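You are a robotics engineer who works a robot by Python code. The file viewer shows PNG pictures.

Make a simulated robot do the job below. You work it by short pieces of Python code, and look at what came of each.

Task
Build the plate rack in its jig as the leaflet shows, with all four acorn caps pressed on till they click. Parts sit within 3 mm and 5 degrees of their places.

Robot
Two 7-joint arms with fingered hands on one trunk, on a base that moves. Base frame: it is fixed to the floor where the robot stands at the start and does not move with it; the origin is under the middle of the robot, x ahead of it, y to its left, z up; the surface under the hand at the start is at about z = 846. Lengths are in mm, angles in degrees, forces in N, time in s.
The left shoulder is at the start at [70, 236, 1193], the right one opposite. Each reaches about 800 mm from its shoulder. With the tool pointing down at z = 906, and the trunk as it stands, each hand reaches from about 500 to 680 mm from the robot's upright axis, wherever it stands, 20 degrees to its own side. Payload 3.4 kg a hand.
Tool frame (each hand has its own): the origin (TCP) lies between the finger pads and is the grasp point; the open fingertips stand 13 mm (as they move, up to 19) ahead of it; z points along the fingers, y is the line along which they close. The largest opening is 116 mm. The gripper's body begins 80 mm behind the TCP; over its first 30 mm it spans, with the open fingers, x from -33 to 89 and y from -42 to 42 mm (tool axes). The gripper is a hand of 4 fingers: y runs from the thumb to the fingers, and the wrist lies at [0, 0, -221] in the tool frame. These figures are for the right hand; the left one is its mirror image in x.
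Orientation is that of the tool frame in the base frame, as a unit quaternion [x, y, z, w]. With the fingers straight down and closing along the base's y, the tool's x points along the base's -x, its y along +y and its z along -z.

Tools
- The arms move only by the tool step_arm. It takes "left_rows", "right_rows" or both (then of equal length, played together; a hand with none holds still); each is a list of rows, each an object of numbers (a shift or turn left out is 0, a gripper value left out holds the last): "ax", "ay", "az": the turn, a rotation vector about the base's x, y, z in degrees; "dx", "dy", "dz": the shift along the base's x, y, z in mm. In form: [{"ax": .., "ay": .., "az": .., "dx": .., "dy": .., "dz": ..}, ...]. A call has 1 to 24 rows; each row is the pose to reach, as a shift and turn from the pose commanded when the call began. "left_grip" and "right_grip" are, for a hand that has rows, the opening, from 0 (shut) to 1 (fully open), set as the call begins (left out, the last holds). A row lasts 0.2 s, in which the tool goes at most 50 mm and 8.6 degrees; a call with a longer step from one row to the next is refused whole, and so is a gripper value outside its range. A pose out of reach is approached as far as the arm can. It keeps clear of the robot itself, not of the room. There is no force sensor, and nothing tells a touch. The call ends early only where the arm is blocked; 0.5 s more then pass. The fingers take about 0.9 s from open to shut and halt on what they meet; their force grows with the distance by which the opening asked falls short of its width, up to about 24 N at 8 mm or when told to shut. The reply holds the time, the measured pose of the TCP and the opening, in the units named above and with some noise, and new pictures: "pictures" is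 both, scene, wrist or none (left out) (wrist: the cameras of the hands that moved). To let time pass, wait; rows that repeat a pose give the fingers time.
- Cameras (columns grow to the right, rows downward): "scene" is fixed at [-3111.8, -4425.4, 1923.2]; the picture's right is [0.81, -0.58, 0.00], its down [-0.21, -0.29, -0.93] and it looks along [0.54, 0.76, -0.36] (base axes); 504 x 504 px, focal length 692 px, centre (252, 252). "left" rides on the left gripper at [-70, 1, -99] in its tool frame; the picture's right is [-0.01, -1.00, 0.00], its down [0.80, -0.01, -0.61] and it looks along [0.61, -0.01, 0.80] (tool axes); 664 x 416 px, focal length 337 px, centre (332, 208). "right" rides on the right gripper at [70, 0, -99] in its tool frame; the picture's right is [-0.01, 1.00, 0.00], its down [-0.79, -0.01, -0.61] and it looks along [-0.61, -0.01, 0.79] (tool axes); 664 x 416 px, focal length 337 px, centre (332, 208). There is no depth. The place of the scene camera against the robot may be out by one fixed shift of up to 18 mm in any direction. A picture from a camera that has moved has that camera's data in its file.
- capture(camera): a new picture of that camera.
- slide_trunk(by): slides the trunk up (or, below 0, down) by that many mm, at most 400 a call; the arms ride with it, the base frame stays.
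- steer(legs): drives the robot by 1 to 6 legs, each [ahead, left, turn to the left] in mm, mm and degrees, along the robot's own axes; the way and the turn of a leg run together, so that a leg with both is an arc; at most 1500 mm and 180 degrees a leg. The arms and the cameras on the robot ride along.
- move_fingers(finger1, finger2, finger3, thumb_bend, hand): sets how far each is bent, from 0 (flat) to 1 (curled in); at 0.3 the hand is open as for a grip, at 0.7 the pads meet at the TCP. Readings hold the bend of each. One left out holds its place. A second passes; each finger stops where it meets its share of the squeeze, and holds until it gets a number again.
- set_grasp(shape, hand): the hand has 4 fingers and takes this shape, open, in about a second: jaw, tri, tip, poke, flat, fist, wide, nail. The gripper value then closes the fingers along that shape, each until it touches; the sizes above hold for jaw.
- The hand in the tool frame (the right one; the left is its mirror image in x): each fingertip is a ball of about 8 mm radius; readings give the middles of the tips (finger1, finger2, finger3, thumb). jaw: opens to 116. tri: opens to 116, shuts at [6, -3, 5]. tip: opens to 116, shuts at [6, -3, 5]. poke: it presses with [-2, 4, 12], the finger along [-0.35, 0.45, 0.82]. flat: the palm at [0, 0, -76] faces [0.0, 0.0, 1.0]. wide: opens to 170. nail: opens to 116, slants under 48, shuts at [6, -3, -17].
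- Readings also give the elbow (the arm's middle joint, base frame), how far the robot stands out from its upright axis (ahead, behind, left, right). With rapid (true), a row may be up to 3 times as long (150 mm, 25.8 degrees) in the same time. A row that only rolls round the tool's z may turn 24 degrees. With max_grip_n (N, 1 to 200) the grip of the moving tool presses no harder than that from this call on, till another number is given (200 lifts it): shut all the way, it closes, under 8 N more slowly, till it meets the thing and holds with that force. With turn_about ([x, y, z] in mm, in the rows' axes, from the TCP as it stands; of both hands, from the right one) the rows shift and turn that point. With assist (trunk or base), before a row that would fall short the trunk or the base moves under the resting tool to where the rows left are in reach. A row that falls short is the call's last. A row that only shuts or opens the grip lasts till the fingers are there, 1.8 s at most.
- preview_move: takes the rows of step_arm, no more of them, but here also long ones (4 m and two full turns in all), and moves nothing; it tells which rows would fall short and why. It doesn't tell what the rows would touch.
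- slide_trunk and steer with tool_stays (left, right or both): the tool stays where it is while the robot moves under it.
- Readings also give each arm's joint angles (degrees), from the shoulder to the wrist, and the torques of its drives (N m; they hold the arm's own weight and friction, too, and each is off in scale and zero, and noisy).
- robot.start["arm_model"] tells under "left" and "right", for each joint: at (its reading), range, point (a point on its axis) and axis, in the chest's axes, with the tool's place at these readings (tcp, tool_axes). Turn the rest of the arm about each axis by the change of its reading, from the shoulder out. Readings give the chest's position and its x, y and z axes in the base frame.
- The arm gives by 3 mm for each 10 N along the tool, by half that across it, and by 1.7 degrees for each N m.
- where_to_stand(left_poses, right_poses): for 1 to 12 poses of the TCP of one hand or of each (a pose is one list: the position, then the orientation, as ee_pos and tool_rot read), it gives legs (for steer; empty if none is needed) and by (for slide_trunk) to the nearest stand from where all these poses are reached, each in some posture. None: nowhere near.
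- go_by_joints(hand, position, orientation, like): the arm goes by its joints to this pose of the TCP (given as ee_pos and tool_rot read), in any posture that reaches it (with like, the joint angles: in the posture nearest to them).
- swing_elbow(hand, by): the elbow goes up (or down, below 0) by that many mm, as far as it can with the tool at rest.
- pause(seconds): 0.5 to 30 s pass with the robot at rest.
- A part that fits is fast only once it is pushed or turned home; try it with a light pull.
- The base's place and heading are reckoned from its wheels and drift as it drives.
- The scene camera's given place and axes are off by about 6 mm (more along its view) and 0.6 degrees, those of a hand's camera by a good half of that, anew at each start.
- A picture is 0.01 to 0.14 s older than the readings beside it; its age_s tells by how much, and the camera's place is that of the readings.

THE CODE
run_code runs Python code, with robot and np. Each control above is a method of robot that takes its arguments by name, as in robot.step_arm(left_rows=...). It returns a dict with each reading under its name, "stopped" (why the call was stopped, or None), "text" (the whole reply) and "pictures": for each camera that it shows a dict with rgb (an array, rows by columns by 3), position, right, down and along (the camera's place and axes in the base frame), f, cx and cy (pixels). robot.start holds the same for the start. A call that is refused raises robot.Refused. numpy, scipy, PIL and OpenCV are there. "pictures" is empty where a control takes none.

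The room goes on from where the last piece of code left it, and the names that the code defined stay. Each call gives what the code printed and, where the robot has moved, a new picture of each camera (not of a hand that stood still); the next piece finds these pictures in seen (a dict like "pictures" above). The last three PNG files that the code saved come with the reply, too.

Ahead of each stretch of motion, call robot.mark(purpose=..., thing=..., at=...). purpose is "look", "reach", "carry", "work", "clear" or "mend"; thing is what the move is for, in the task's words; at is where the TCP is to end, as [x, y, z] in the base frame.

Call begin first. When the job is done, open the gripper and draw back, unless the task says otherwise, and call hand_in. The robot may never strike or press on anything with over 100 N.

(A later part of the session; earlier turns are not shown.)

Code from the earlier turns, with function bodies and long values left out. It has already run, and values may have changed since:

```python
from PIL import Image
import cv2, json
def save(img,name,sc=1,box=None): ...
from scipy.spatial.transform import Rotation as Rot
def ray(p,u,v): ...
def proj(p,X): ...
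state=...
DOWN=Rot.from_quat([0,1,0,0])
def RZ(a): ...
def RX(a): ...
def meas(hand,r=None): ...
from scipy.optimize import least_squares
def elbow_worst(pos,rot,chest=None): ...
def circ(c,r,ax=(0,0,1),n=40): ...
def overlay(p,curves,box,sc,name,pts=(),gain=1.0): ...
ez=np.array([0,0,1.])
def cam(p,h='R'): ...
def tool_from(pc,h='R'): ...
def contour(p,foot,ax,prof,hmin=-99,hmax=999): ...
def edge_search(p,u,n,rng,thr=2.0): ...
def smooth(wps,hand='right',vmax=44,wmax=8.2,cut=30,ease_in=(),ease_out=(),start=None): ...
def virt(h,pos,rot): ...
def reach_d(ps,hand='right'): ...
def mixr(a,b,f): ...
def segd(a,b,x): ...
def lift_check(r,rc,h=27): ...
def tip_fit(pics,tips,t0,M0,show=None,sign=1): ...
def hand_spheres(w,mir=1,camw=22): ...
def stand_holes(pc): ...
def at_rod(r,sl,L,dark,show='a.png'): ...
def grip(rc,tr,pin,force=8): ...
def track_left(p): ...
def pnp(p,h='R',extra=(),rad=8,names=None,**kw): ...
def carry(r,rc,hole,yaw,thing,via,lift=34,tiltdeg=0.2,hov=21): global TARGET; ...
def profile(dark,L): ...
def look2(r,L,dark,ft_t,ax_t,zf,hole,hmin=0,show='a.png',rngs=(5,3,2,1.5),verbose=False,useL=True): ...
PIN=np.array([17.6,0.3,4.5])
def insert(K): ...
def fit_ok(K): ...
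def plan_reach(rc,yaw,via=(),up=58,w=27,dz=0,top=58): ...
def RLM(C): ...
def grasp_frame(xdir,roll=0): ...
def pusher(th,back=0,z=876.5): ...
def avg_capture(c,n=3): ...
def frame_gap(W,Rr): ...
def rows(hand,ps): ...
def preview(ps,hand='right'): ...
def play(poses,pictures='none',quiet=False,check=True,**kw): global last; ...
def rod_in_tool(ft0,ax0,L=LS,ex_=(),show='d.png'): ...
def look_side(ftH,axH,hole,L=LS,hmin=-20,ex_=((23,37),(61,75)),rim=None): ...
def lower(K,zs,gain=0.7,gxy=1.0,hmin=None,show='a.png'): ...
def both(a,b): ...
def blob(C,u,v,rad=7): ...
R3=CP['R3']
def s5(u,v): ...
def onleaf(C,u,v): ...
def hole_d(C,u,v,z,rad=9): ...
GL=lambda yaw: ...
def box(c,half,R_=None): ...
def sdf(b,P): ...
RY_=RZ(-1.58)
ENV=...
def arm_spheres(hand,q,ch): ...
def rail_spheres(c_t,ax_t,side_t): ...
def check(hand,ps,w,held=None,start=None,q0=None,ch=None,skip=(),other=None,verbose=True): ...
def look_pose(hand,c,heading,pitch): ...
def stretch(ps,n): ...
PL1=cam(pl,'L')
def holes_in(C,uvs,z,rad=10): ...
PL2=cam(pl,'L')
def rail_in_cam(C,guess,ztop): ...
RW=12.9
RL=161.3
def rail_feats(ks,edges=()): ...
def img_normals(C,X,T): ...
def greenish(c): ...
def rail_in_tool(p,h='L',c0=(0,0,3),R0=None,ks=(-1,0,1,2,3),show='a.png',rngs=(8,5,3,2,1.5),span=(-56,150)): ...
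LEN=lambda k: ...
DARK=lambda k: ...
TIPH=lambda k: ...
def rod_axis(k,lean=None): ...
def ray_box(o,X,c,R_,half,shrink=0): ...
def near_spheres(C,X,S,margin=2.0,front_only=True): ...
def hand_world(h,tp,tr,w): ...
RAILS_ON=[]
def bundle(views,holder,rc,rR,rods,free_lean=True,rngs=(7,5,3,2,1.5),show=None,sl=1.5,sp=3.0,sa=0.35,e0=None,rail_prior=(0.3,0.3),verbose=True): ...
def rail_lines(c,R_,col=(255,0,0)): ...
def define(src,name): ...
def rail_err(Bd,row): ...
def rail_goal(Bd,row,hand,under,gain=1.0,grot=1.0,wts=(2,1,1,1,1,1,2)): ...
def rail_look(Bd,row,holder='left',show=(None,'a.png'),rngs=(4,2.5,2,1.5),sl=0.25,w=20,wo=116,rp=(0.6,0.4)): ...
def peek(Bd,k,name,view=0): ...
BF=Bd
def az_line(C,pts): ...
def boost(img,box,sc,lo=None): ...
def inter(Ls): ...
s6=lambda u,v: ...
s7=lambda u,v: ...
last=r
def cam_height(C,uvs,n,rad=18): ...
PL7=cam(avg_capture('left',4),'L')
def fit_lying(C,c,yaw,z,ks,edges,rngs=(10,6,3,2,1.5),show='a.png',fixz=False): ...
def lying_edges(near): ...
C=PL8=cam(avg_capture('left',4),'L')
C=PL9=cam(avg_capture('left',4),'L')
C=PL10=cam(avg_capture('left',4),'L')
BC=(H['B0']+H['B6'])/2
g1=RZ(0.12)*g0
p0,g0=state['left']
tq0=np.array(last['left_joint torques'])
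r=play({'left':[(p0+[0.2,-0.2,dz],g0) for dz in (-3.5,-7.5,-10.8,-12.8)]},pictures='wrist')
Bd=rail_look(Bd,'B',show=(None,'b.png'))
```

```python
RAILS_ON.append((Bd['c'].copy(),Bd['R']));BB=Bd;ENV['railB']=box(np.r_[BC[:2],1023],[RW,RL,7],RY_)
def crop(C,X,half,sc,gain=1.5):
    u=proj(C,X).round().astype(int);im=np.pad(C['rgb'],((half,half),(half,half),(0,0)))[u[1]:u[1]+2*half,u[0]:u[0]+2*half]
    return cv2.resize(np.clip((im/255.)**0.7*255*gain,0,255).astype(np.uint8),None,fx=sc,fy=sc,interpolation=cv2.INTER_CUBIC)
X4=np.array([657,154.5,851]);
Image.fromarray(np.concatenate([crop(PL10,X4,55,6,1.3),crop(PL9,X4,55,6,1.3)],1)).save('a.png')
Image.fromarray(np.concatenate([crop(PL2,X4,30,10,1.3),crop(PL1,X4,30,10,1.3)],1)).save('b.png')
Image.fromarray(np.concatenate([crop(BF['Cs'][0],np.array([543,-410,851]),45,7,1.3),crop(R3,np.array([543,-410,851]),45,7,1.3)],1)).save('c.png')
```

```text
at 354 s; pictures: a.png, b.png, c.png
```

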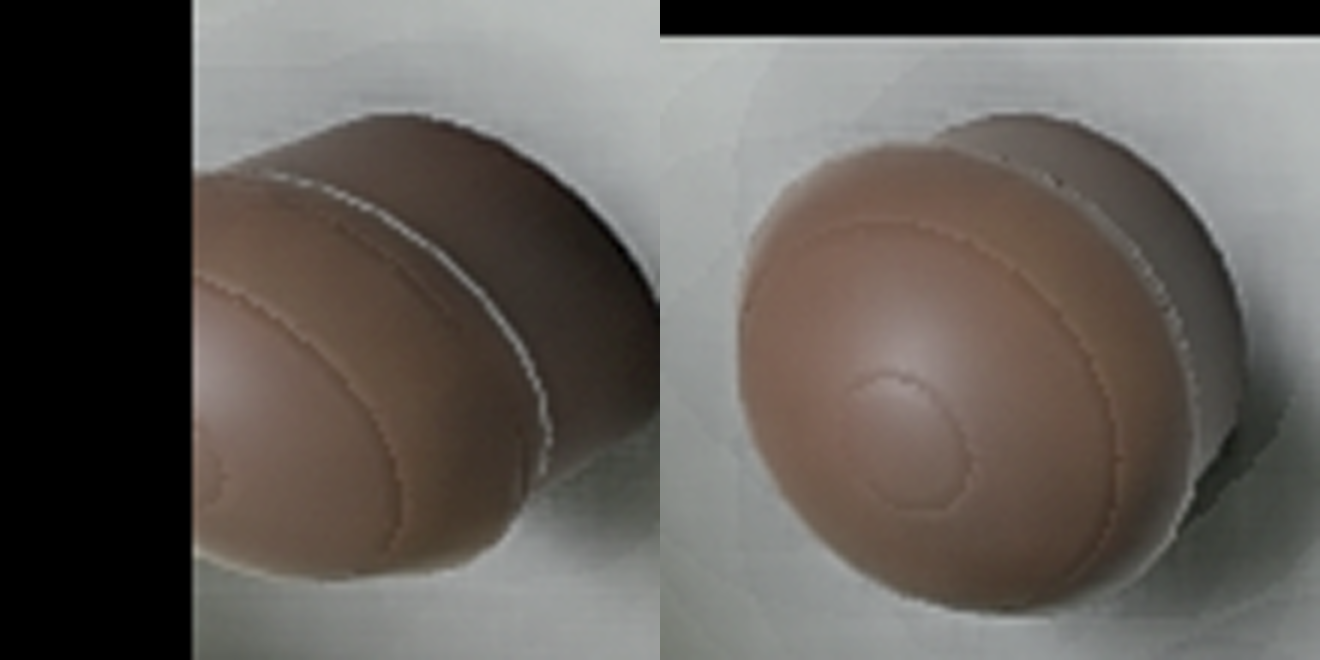

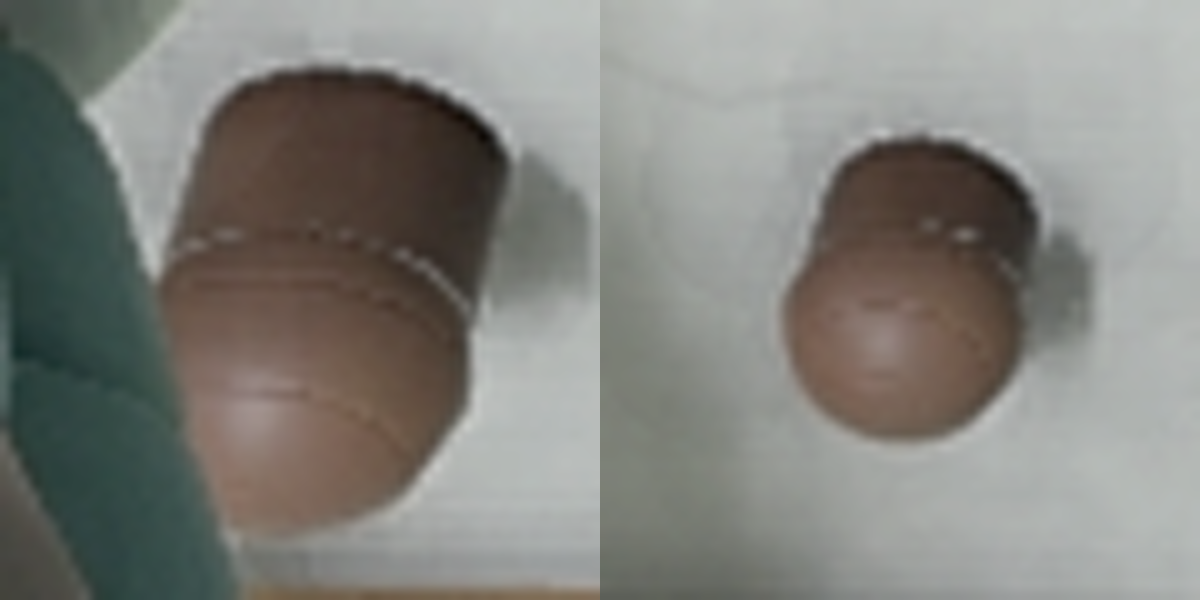

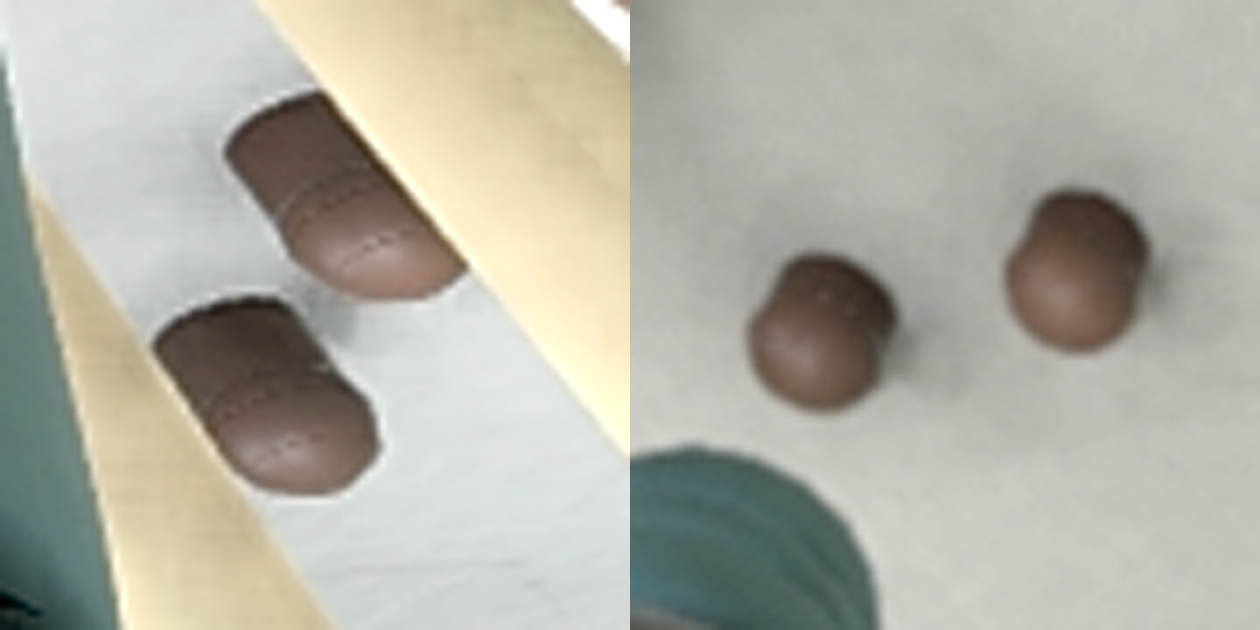

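```python
def cap_prof(q): return [(0,q[0]),(q[1],q[0]),(q[2],q[3]),(q[4],q[5]),(q[6],q[7])]
def cap_contour(C,foot,ax,q):
    X,n,hh=contour(C,foot,ax,cap_prof(q));u=proj(C,X);m=(u[:,0]>3)&(u[:,0]<660)&(u[:,1]>3)&(u[:,1]<390);return X[m],n[m],hh[m]
q=np.array([9.5,13,16,10.3,22,8.5,26.5,2.5]);VV=[PL2,PL1,PL10,PL9,PL8,PL7];F_=[np.array([659,155.5,839.]),np.array([656,155,838.]),np.array([657,156,840.]),np.array([657,154,839.]),np.array([657,154.5,838.]),np.array([657,154.5,838.])]
for rng in (8,5,3,2,1.5,1.5):
    D=[]
    for C,f0 in zip(VV,F_):
        X,n,hh=cap_contour(C,f0,ez,q);u=proj(C,X);off,w,co,ci=edge_search(C,u,n,rng);w=w*~greenish(co)
        rad=X-f0;rad[:,2]=0;rad/=np.linalg.norm(rad,axis=1,keepdims=True);hs=np.array([p[0] for p in cap_prof(q)]);t=np.interp(hh,hs,np.arange(5));D.append((rad,t,n,u+n*off[:,None],w))
    def f(x):
        P=np.array(cap_prof(x[:8]));out=[]
        for i,(C,(rad,t,n,e,w)) in enumerate(zip(VV,D)):
            X=x[8+3*i:11+3*i]+rad*np.interp(t,np.arange(5),P[:,1])[:,None]+np.outer(np.interp(t,np.arange(5),P[:,0]),ez)
            d=((proj(C,X)-e)*n).sum(1)/(0.25*rng+0.1);out.append(0.5*w*np.sign(d)*np.sqrt(np.log1p(d*d)))
        return np.concatenate(out+[(x[10::3]-np.array([840,838.5,839.8,838.8,838.2,838.2]))/0.6,(x[:8]-[9.5,13,16,10.3,22,8.5,26.5,2.5])/np.array([1,1,1,1,2,1,2,0.5])])
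    x_=least_squares(f,np.r_[q,np.ravel(F_)]).x;q=x_[:8];F_=list(x_[8:].reshape(-1,3))
print(q.round(2).tolist(),np.round(F_,1).tolist());CAPQ=q
ims=[]
for C,f0,hf,sc_ in [(PL2,F_[0],30,10),(PL9,F_[3],50,6)]:
    u=proj(C,f0+[0,0,13]).round().astype(int);u[1]=max(u[1],hf);ims.append(overlay(C,[(circ(f0+[0,0,h],r_),(255,0,0)) for h,r_ in cap_prof(q)],(u[0]-hf,u[1]-hf,u[0]+hf,u[1]+hf),sc_,None,gain=1.6))
Image.fromarray(np.concatenate(ims,1)).save('a.png')
```

```text
[10.26, 12.64, 15.67, 11.19, 20.64, 9.21, 28.05, 2.45] [[657.8, 155.2, 840.1], [658.3, 154.9, 838.3], [658.7, 154.9, 839.7], [659.2, 154.3, 839.1], [658.2, 155.0, 838.1], [658.4, 154.3, 838.5]]
at 354 s; pictures: a.png
```

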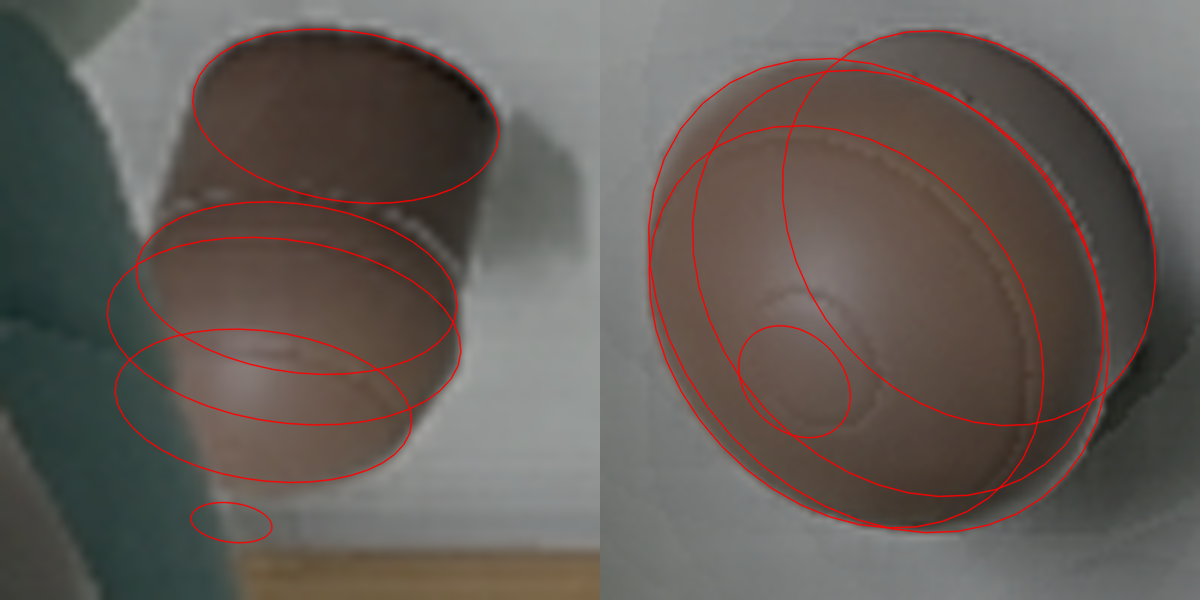

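```python
CAPP=[(0,10.3),(12,10.3),(15,11.2),(20.7,8.9),(24.5,3.0)]
CAPS={'4':np.array([658.4,154.7,838.]),'c':np.array([663.6,-377.5,838.]),'a':np.array([536.7,-385.2,838.]),'b':np.array([549.6,-435.9,838.])}
ENV['cap4']=box([658.4,154.7,850],[11,11,12.5])
for k in 'abc': ENV['cap'+k]=box(CAPS[k]+[0,0,12.3],[11,11,12.3])
GR=lambda yaw:RZ(yaw)*DOWN
gl,gr=GL(100),GR(90)
pL=CAPS['4']+[0,0,9.8+8.5+32]-gl.apply([-6,-3,0]);pR=CAPS['c']+[0,0,9.8+8.5+32]-gr.apply([6,-3,0])
p0,g0=state['left'];pr0,gr0=state['right']
psL=smooth([(p0+[0,0,45],g0),([450,-125,1125],gl),([560,-40,1150],gl),([650,110,1152],gl),([660,190,1100],gl),(pL+[0,18,70],gl),(pL,gl)],hand='left',ease_in=(10,20,32),ease_out=(30,20,12,5),cut=40,vmax=42)
psR=smooth([([600,-435,1040],mixr(gr0,gr,0.6)),(pR+[-4,-16,60],gr),(pR,gr)],ease_in=(4,8,12,16),ease_out=(16,12,8,4),cut=40,vmax=18)
print(len(psL),len(psR));n=max(len(psL),len(psR));psL,psR=stretch(psL,n),stretch(psR,n)
check('left',psL[:3],116,skip=('table','railB'));check('left',psL[3:],36,start=psL[2],skip=('table',));print(max(elbow_worst(p,g)[0][1] for p,g in psL),reach_d(psL,'left'),preview(psL,'left'))
check('left',[(pL-[0,0,32],gl)],36,start=psL[-1],q0=check.Q[-1],skip=('table','cap4'))
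check('right',psR,36,skip=('table',));print(reach_d(psR),preview(psR));check('right',[(pR-[0,0,32],gr)],36,start=psR[-1],q0=check.Q[-1],skip=('table','capc'))
```

```text
23 20
left 3 rows; ik err 0.0 q [114.0, 19.0, -90.0, 116.0, -65.0, 87.0, 97.0] 
   [(('hand', 'B3'), (50.4, [392, -159, 1031])), (('hand', 'B2'), (52.5, [392, -159, 1031])), (('hand', 'B4'), (62.0, [392, -159, 1031])), (('hand', 'B1'), (76.8, [392, -159, 1031])), (('hand', 'B0'), (81.9, [392, -159, 1031]))]
left 20 rows; ik err 0.0 q [89.0, 44.0, -105.0, 73.0, -86.0, 76.0, 38.0] 
   [(('arm', 'wallL'), (7.3, [657, 172, 992])), (('arm', 'leaflet'), (7.4, [656, 148, 888])), (('hand', 'leaflet'), (8.3, [656, 148, 888])), (('hand', 'cap4'), (11.8, [656, 148, 888])), (('hand', 'foot'), (35.8, [656, 148, 888]))]
273.37315819104373 (342, 517) True
left 1 rows; ik err 0.0 q [86.0, 43.0, -106.0, 70.0, -86.0, 72.0, 37.0] 
   [(('arm', 'leaflet'), (7.9, [656, 148, 856])), (('hand', 'leaflet'), (9.0, [656, 148, 880])), (('hand', 'foot'), (18.0, [656, 148, 856])), (('arm', 'wallL'), (25.4, [656, 148, 856])), (('hand', 'wallB'), (56.3, [656, 148, 880]))]
right 23 rows; ik err 0.0 q [95.0, 34.0, -115.0, 72.0, -79.0, 71.0, 35.0] 
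   [(('arm', 'leaflet'), (10.6, [661, -372, 888])), (('hand', 'capc'), (12.5, [661, -372, 888])), (('hand', 'leaflet'), (17.1, [660, -373, 892])), (('hand', 'sign2'), (22.6, [661, -372, 888])), (('hand', 'foot'), (37.5, [661, -372, 888]))]
(416, 500) True
right 1 rows; ik err 0.0 q [92.0, 33.0, -115.0, 70.0, -80.0, 68.0, 35.0] 
   [(('arm', 'leaflet'), (13.8, [661, -372, 856])), (('hand', 'leaflet'), (19.4, [661, -372, 880])), (('hand', 'foot'), (20.7, [661, -372, 856])), (('hand', 'sign2'), (22.6, [661, -372, 856])), (('hand', 'wallB'), (40.5, [661, -372, 880]))]
at 354 s; pictures: scene
```

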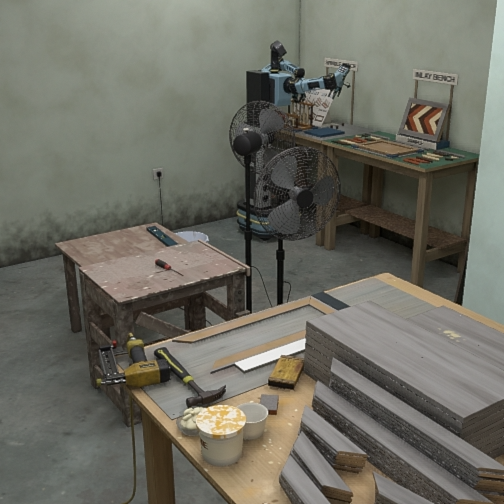

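```python
robot.mark(purpose='clear',thing='second top rail',at=[390,-150,1100])
last=robot.set_grasp(shape='tri',hand='left');print(last['left_fingertips'],last['left_gripper_width'])
p0,g0=state['left']
r=play({'left':smooth([(p0+[0,0,40],g0),(p0+[14,8,78],GL(92))],hand='left',ease_in=(8,16,24),ease_out=(16,6),cut=20,vmax=30)},left_grip=36/116,pictures='wrist') if False else None
psL=smooth([(p0+[0,0,40],g0),(p0+[14,8,78],GL(92))],hand='left',ease_in=(8,16,24),ease_out=(16,6),cut=20,vmax=30)
r=play({'left':psL},pictures='wrist')
PLd=cam(avg_capture('left',4),'L');PRd=cam(avg_capture('right',4));save(PRd['rgb'],'b.png',5,(220,90,480,330))
last=robot.set_grasp(shape='tri',hand='right');print(last['right_fingertips'])
def drive(legs,**kw):
    global last
    off={h:meas(h)[0]-state[h][0] for h in ('left','right')}
    last=robot.steer(legs=legs,**kw);print(last['stopped'],last['robot x, y, heading'],last['chest position'])
    for h in off: state[h]=(meas(h)[0]-off[h],state[h][1]);print(h,state[h][0])
robot.mark(purpose='reach',thing='acorn caps',at=[656,148,856])
drive([[-45,0,0]])
```

```text
[[-19.6, 61.6, 5.7], [19.1, 62.3, 6.0], [19.3, -62.3, 5.8], [-19.6, -63.6, 5.5]] 115.3
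left pos [ 405.7 -148.2 1105.9] err [-0.4  3.3  2.2] roterr [-0.09, 0.24, -0.06] w 116.1 J [116.8, 20.8, -86.9, 115.5, -61.9, 90.1, 97.4] stop None
[[19.3, 66.1, 5.1], [-18.6, 66.0, 5.1], [-18.4, -66.2, 5.2], [18.1, -65.5, 5.1]]
None [56.7, -150.4, -0.1] [59.1, -148.4, 1192.6]
left [ 360.7 -150.3 1103. ]
right [ 461.8 -430.1 1097.9]
at 359 s; pictures: scene, right, left, b.png
```

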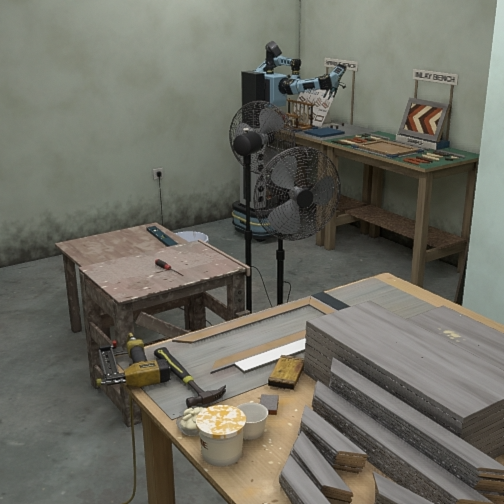

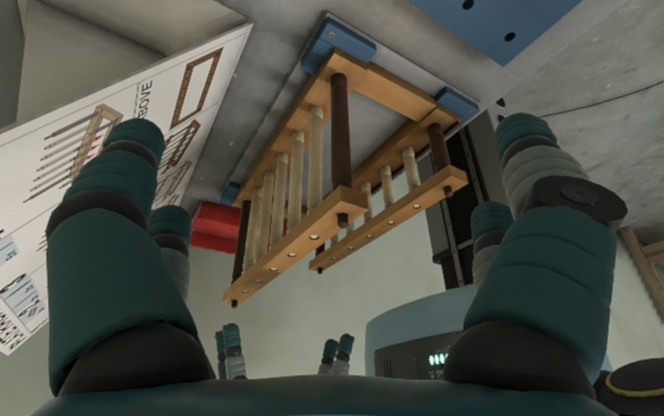

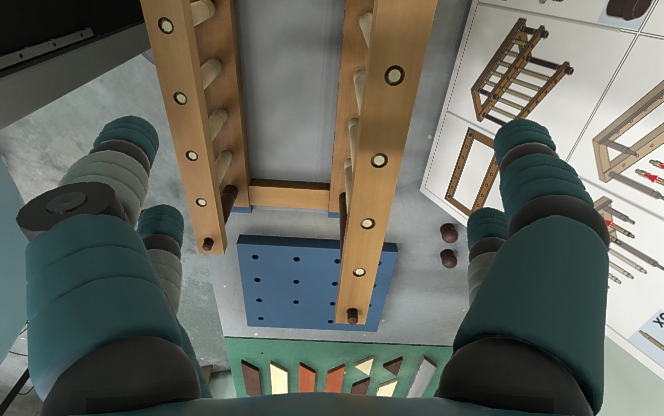

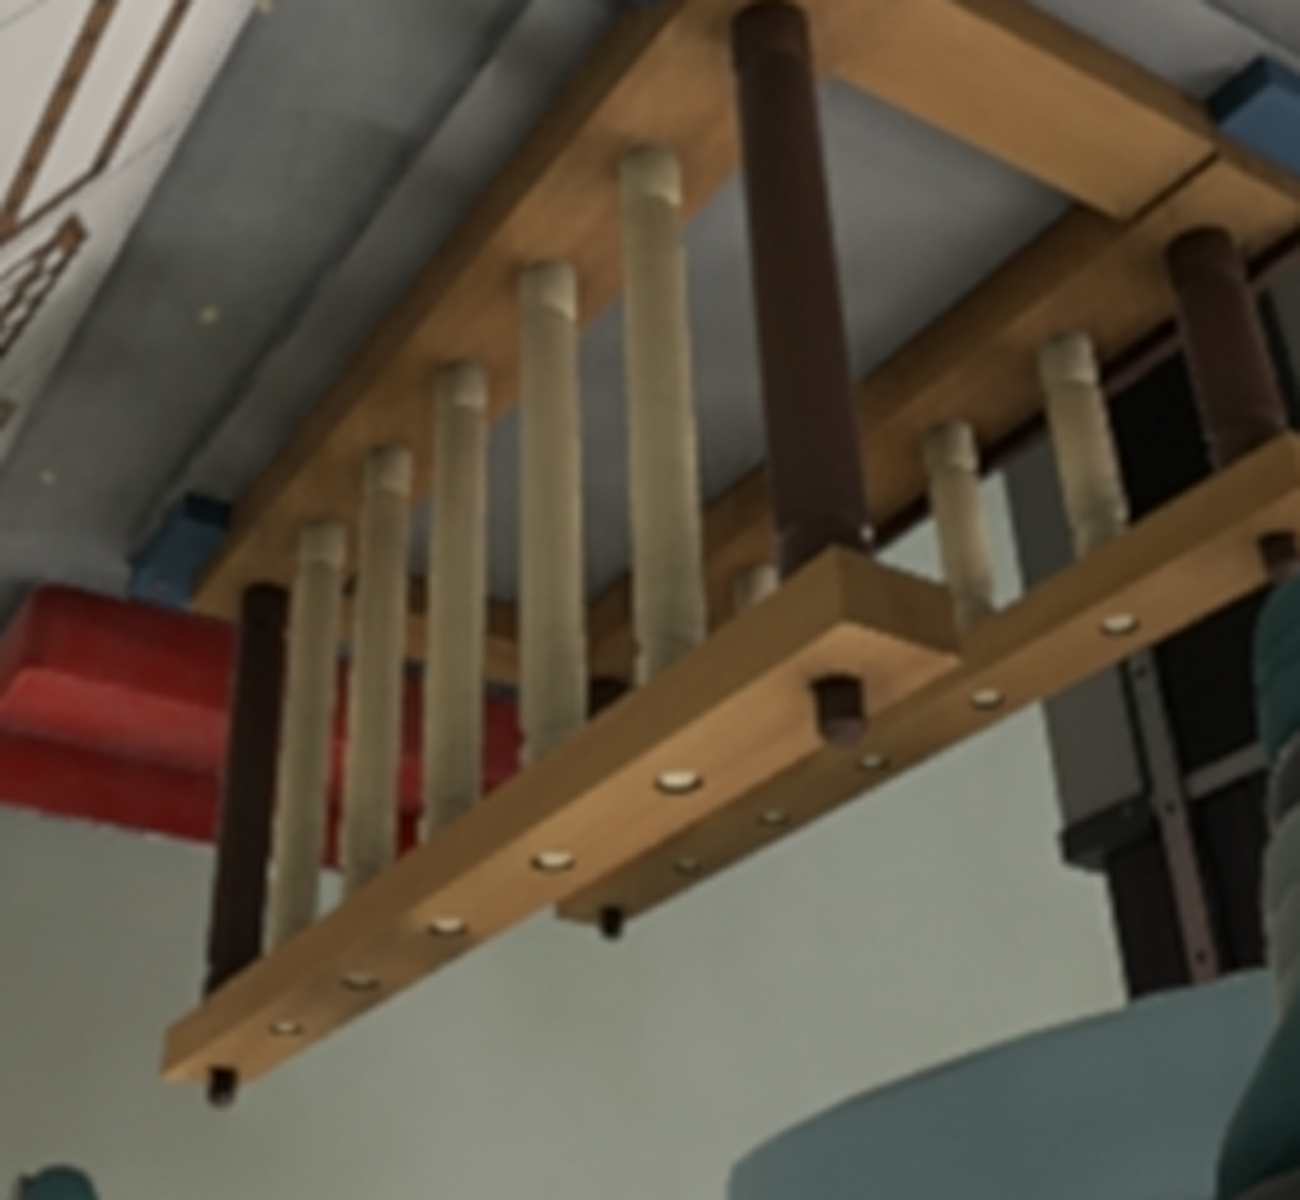

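```python
_hs_jaw=hand_spheres;TRI=True
def hand_spheres(w,mir=1,camw=22):
    S=_hs_jaw(w,mir,camw)
    if not TRI: return S
    O=_hs_jaw(116,mir,camw);f3=O[(O[:,2]>-78)&(O[:,1]<0)&(mir*O[:,0]<0)].copy();f3[:,3]-=np.where(f3[:,2]<-15,3,0)
    return np.r_[S,f3]
gl,gr=RX(-3)*GL(96),RX(3)*GR(90);print(gl.apply([0,0,-221]),gr.apply([0,0,-221]))
GC={'left':np.array([-6,-3,0.]),'right':np.array([6,-3,0.])}
pL=CAPS['4']+[0,0,9.8+8.5+32]-gl.apply(GC['left'])+[1.5,-2,-1];pR=CAPS['c']+[0,0,9.8+8.5+32]-gr.apply(GC['right'])
p0,g0=state['left'];pr0,gr0=state['right']
psL=smooth([([450,-115,1135],gl),([560,-30,1150],gl),([645,110,1150],gl),([658,172,1100],gl),(pL+[0,14,80],gl),(pL,gl)],hand='left',ease_in=(12,24,34),ease_out=(30,20,12,5),cut=40,vmax=42)
psR=smooth([([580,-440,1050],mixr(gr0,gr,0.6)),(pR+[-6,-18,70],gr),(pR,gr)],ease_in=(4,8,12,16),ease_out=(16,12,8,4),cut=40,vmax=20)
print(len(psL),len(psR));n=max(len(psL),len(psR));psL,psR=stretch(psL,n),stretch(psR,n)
cl=check('left',psL,36,skip=('table',));print(max(elbow_worst(p,g)[0][1] for p,g in psL),reach_d(psL,'left'),preview(psL,'left'))
check('left',[(pL-[0,0,32],gl)],36,start=psL[-1],q0=check.Q[-1],skip=('table','cap4'))
cr=check('right',psR,36,skip=('table',));print(reach_d(psR),preview(psR));check('right',[(pR-[0,0,32],gr)],36,start=psR[-1],q0=check.Q[-1],skip=('table','capc'))
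```

```text
[ -0.   11.6 220.7] [  0.  -11.6 220.7]
21 21
left 21 rows; ik err 0.0 q [86.0, 35.0, -101.0, 53.0, -82.0, 77.0, 23.0] 
   [(('hand', 'cap4'), (11.3, [658, 146, 888])), (('hand', 'leaflet'), (17.0, [658, 146, 888])), (('arm', 'leaflet'), (17.0, [658, 146, 888])), (('hand', 'foot'), (35.8, [658, 146, 888])), (('hand', 'wallB'), (40.1, [658, 146, 888]))]
233.53925553599805 (365, 553) True
left 1 rows; ik err 0.0 q [83.0, 33.0, -101.0, 50.0, -82.0, 74.0, 22.0] 
   [(('hand', 'leaflet'), (17.4, [658, 146, 880])), (('hand', 'foot'), (17.4, [658, 146, 856])), (('arm', 'leaflet'), (17.7, [658, 146, 856])), (('hand', 'wallB'), (40.1, [658, 146, 856])), (('arm', 'wallL'), (65.9, [658, 146, 856]))]
right 21 rows; ik err 0.0 q [91.0, 27.0, -112.0, 54.0, -73.0, 72.0, 24.0] 
   [(('hand', 'sign2'), (9.0, [659, -376, 906])), (('hand', 'capc'), (12.0, [661, -372, 889])), (('arm', 'leaflet'), (21.3, [661, -372, 889])), (('hand', 'leaflet'), (24.9, [661, -372, 889])), (('hand', 'wallB'), (25.3, [661, -372, 889]))]
(413, 540) True
right 1 rows; ik err 0.0 q [88.0, 25.0, -113.0, 51.0, -73.0, 69.0, 23.0] 
   [(('hand', 'sign2'), (9.7, [661, -372, 857])), (('hand', 'foot'), (20.5, [661, -372, 857])), (('arm', 'leaflet'), (24.0, [661, -372, 857])), (('hand', 'wallB'), (25.3, [661, -372, 881])), (('hand', 'leaflet'), (26.6, [661, -372, 881]))]
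at 359 s; pictures: scene
```

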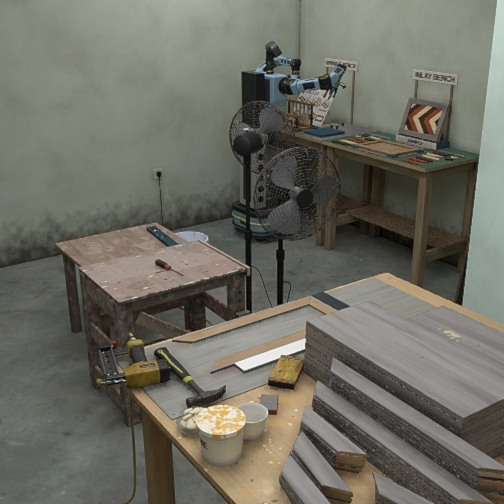

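```python
r=play({'left':psL,'right':psR},left_grip=36/116,right_grip=36/116,pictures='wrist')
print(r['left_fingertips'],r['right_fingertips'],r['left_bend'],r['left_elbow'])
PL13=cam(avg_capture('left',4),'L');PR13=cam(avg_capture('right',4));save(np.clip(PL13['rgb']*1.3,0,255).astype(np.uint8),'a.png',2);save(np.clip(PR13['rgb']*1.3,0,255).astype(np.uint8),'b.png',2)
```

```text
left pos [654.1 149.5 891.5] err [-3.4  3.1  3.9] roterr [-0.09, -0.0, -0.08] w 34.4 J [86.4, 37.0, -99.9, 56.0, -82.8, 77.2, 24.1] stop None
right pos [ 661.  -372.4  890. ] err [ 0.4 -0.9  1.4] roterr [-0.08, 0.32, 0.17] w 35.3 J [91.1, 26.9, -110.4, 54.3, -74.5, 73.5, 24.6] stop None
[[-19.4, 26.4, 5.1], [18.8, 26.6, 4.9], [18.6, -26.8, 5.2], [-19.2, -25.9, 4.8]] [[19.1, 24.9, 5.2], [-19.2, 26.5, 5.8], [-19.4, -26.3, 5.1], [17.5, -25.6, 4.8]] [0.57, 0.58, 0.57, 0.58] [358.5, 229.5, 1172.2]
at 364 s; pictures: scene, right, left, a.png, b.png
```

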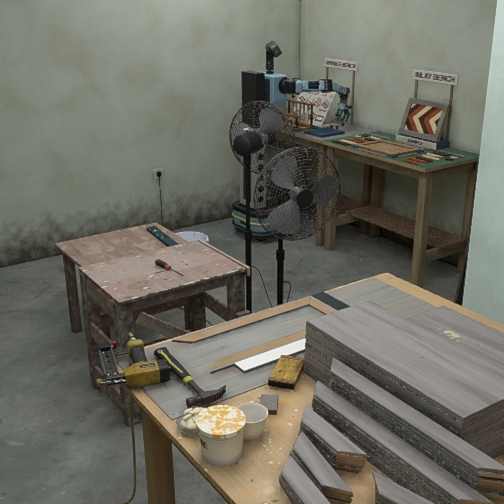

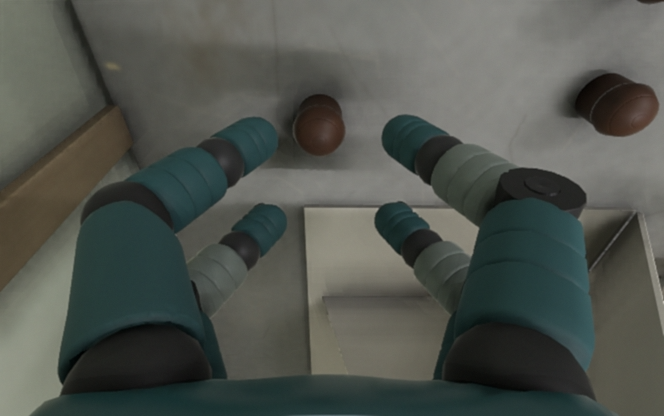

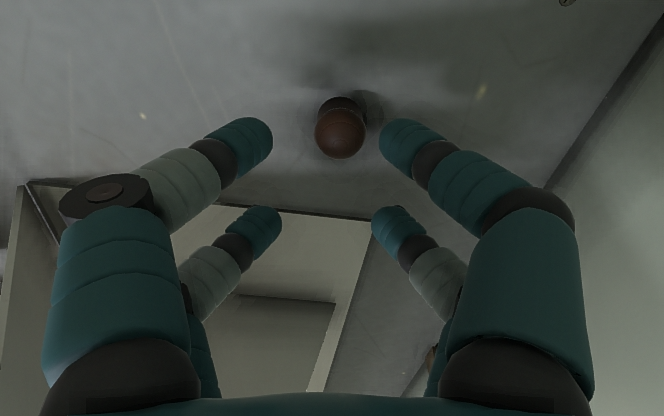

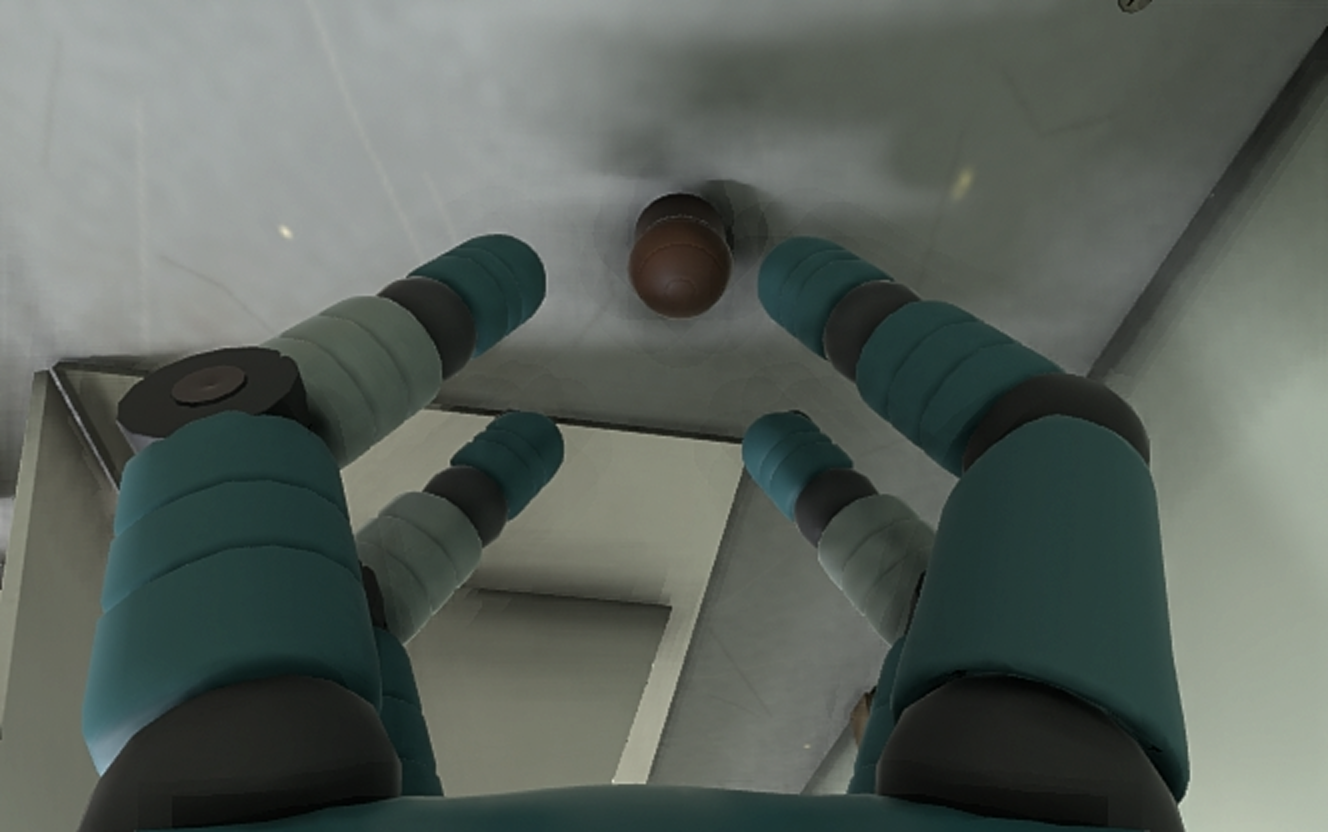

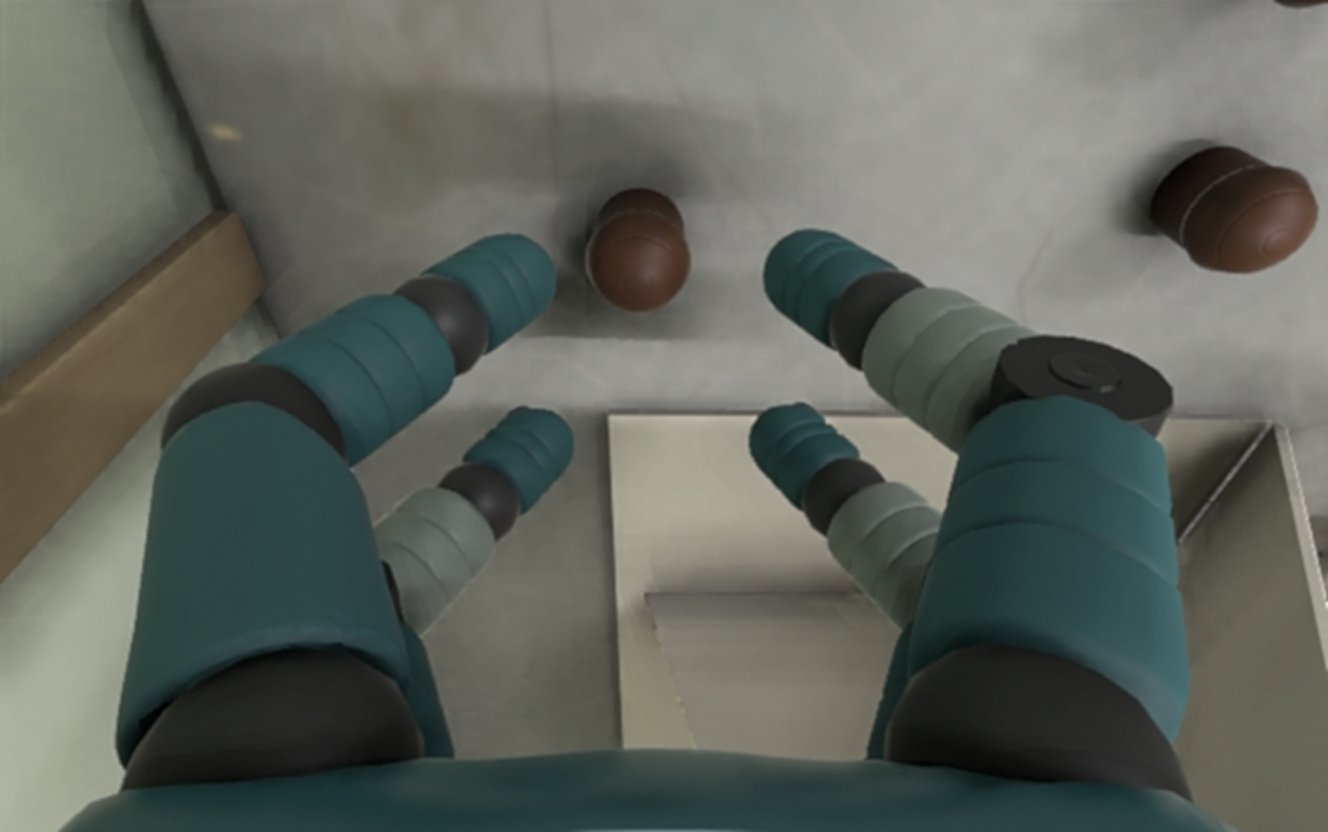

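```python
TRI=False;print(last['left_shape'],last['right_shape'])
def fit_cap(C,foot,ax=ez,free_ax=False,sz=None,rngs=(8,5,3,2,1.5),show=None,zprior=None,sa=3.0):
    foot=np.array(foot,float);ax=np.array(ax,float);ax0=ax.copy();f0=foot.copy()
    for rng in rngs:
        X,n,hh=contour(C,foot,ax,CAPP);u=proj(C,X);off,w,co,ci=edge_search(C,u,n,rng)
        brown=lambda q:(q[:,0]>q[:,1]*1.03)
        w=w*~greenish(co)*~greenish(ci)*(u[:,0]>3)*(u[:,0]<660)*(u[:,1]>3)*(u[:,1]<390)*np.where(hh>21,0.5,1);e=u+n*off[:,None];Xl=X-foot;e1=np.cross(ax,[0.3,1,0.1]);e1/=np.linalg.norm(e1);e2=np.cross(ax,e1)
        def f(x):
            Rm=Rot.from_rotvec((x[3]*e1+x[4]*e2)/25);d=(((proj(C,foot+x[:3]+Rm.apply(Xl))-e)*n).sum(1)+x[5])/(0.25*rng+0.1)
            return np.r_[0.5*w*np.sign(d)*np.sqrt(np.log1p(d*d)),np.degrees(Rm.apply(ax)-ax0)/(sa if free_ax else 0.05),(x[5]-fit_cap.b0)/0.15,[] if zprior is None else zprior(foot+x[:3])]
        x=least_squares(f,np.zeros(6)).x;foot=foot+x[:3];ax=Rot.from_rotvec((x[3]*e1+x[4]*e2)/25).apply(ax)
    if show:
        u0=proj(C,foot+ax*12).round().astype(int);hf=int(337*24/np.linalg.norm(foot-C['position']));lo=np.maximum(u0-hf,0);sc_=max(3,int(330/hf));im=overlay(C,[],(*lo,*(lo+2*hf)),sc_,None,gain=1.6)
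        for a in proj(C,contour(C,foot,ax,CAPP)[0]): cv2.circle(im,tuple(np.round((a-lo)*sc_-.5).astype(int).tolist()),1,(255,0,0),-1)
        Image.fromarray(im).save(show)
    return foot,ax
fit_cap.b0=0
def tips_mid(C,h):
    """middle between the near fingertips, from the picture"""
    img=C['rgb'].astype(float);g=(img[...,1]>img[...,0]*1.25)&(img[...,2]>img[...,0]*1.2)
    L=g[105:175,235:326];R_=g[105:175,334:430];return 235+np.nonzero(L.sum(0)>2)[0].max()+1,334+np.nonzero(R_.sum(0)>2)[0].min(),105+np.nonzero(L[:,-75:].sum(1)>2)[0].min(),105+np.nonzero(R_[:,:75].sum(1)>2)[0].min()
for C,h,k,nm in [(PL13,'L','4','a.png'),(PR13,'R','c','b.png')]:
    f_,a_=fit_cap(C,CAPS[k],rngs=(14,10,6,3,2,1.5),show=nm,zprior=lambda f:[(f[2]-838.5)/1.5]);tp,tr=tool_from(C,h)
    print(h,f_,'pinch point in tool',tr.inv().apply(f_+[0,0,9.8]-tp),tp-state['left' if h=='L' else 'right'][0],tips_mid(C,h))
V=virt('L',np.zeros(3),Rot.identity());o,d=ray(V,326.5,141.5);print('left near tips mid',o+d*(8.0-o[2])/d[2])
V=virt('R',np.zeros(3),Rot.identity());o,d=ray(V,330,139);print('right near tips mid',o+d*(8.2-o[2])/d[2],PIN)
```

```text
tri tri
L [656.7 154.8 839.7] pinch point in tool [-7.1 -5.2 41.5] [-5.   3.   3.7] (np.int64(272), np.int64(379), np.int64(118), np.int64(119))
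R [ 661.9 -379.2  838.9] pinch point in tool [ 7.8 -4.7 41.6] [-3.1 -2.   2.1] (np.int64(278), np.int64(383), np.int64(118), np.int64(115))
left near tips mid [-17.1   0.6   8. ]
right near tips mid [17.1  0.3  8.2] [17.6  0.3  4.5]
at 364 s; pictures: a.png, b.png
```

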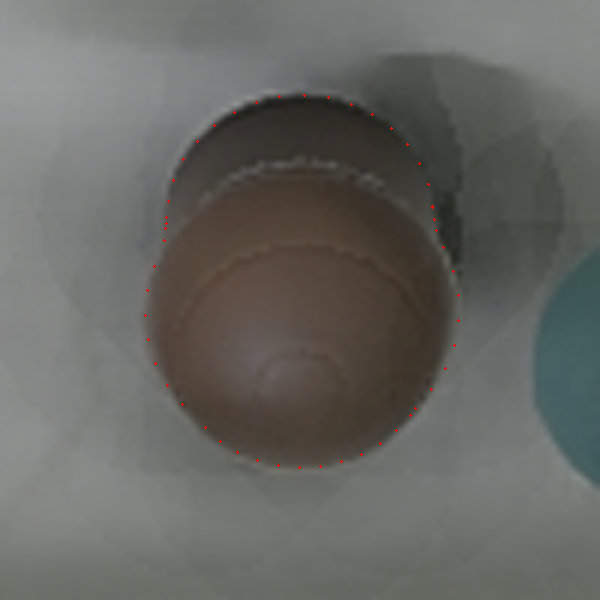

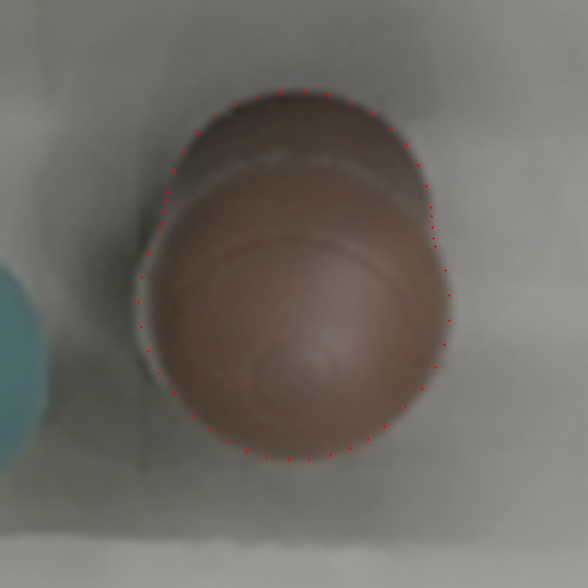

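```python
for h,xs in (('R',(17.7,)),('L',(-17.0,-17.7,-18.4))):
    V=virt(h,np.zeros(3),Rot.identity())
    for x_ in xs:
        o=V['position'];print(h,x_,[round(proj(V,circ(t,8,(o-t)/np.linalg.norm(o-t)))[:,1].min(),1) for t in (np.array([x_,26.5*s,8.6]) for s in (1,-1))])
PINCH={'right':np.array([17.6,0.3,8.3]),'left':np.array([-17.6,0.6,8.3])};HP=10.0
HN={'left':'L','right':'R'}
def pinch_goal(hand,tp,tr,foot,g_new,gain=(1,1,1)):
    """commanded pose (with orientation g_new) that brings the pinch onto the cap's tube"""
    p0,g0=state[hand];tr2=g_new*g0.inv()*tr
    d=(foot+[0,0,HP]-tr2.apply(PINCH[hand]))-tp;return p0+d*np.array(gain),g_new
gl,gr=RX(-7)*GL(96),RX(7)*GR(90);G_={}
for hand,C,k,g in [('left',PL13,'4',gl),('right',PR13,'c',gr)]:
    f_,a_=fit_cap(C,CAPS[k],rngs=(14,10,6,3,2,1.5),zprior=lambda f:[(f[2]-838.5)/1.5]);tp,tr=tool_from(C,HN[hand]);CAPS[k]=f_
    p1,g1=pinch_goal(hand,tp,tr,f_,g);p0,g0=state[hand];p1=p1+[0,0,0.5]
    G_[hand]=[(p0+(p1-p0)*[fx,fx,fz],mixr(g0,g1,fx)) for fx,fz in ((0.35,0.06),(0.75,0.2),(1,0.45),(1,0.75),(1,0.93),(1,1))]
    check(hand,G_[hand],35,skip=('table','cap'+k))
```

```text
R 17.7 [np.float64(112.2), np.float64(113.8)]
L -17.0 [np.float64(116.5), np.float64(117.7)]
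L -17.7 [np.float64(114.5), np.float64(115.7)]
L -18.4 [np.float64(112.5), np.float64(113.7)]
left 6 rows; ik err 0.0 q [81.0, 31.0, -98.0, 45.0, -80.0, 74.0, 18.0] 
   [(('hand', 'foot'), (7.6, [664, 136, 857])), (('hand', 'leaflet'), (17.6, [660, 143, 886])), (('arm', 'leaflet'), (18.5, [660, 143, 886])), (('hand', 'wallB'), (49.4, [664, 136, 874])), (('arm', 'wallL'), (60.2, [660, 143, 886]))]
right 6 rows; ik err 0.0 q [85.0, 24.0, -108.0, 47.0, -72.0, 70.0, 20.0] 
   [(('hand', 'foot'), (10.2, [665, -361, 858])), (('hand', 'sign2'), (17.7, [665, -361, 858])), (('arm', 'leaflet'), (23.1, [662, -368, 887])), (('hand', 'leaflet'), (26.0, [662, -368, 887])), (('hand', 'wallB'), (36.2, [665, -361, 858]))]
at 364 s; pictures: none, as the robot has not moved
```

```python
PINCH['left']=np.array([-17.7,0.6,8.3]);PINCH['right']=np.array([17.7,0.3,8.3])
robot.mark(purpose='reach',thing='acorn caps',at=G_['right'][-1][0].tolist())
r=play(G_,pictures='wrist')
def cap_at(hand,foot,show=None,rngs=(6,4,3,2,1.5)):
    h=HN[hand];C=cam(avg_capture(hand,4),h);tp,tr=tool_from(C,h)
    f_,a_=fit_cap(C,foot,rngs=rngs,show=show,zprior=lambda f:[(f[2]-838.7)/1.5]);d=tr.inv().apply(f_+[0,0,HP]-tp)-PINCH[hand]
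    print(hand,'foot',f_,'off the pinch (tool)',d.round(2).tolist());return tp,tr,f_,d
ML=cap_at('left',CAPS['4'],'a.png',rngs=(10,6,4,3,2,1.5));MR=cap_at('right',CAPS['c'],'b.png',rngs=(10,6,4,3,2,1.5))
```

```text
left pos [661.9 138.1 860.1] err [-2.4  2.6  3.3] roterr [-0.23, 0.02, -0.07] w 34.4 J [81.6, 33.0, -97.8, 47.6, -79.6, 74.2, 18.8] stop None
right pos [ 663.1 -361.6  857.8] err [-2.2 -0.9  0.2] roterr [-0.02, 0.16, 0.09] w 35.3 J [86.1, 25.2, -108.4, 49.4, -72.6, 69.9, 20.8] stop None
left foot [658.3 155.8 838.8] off the pinch (tool) [-1.34, 1.27, -0.5]
right foot [ 662.5 -377.4  838.2] off the pinch (tool) [-0.4, -0.9, -0.13]
at 366 s; pictures: scene, right, left, a.png, b.png
```

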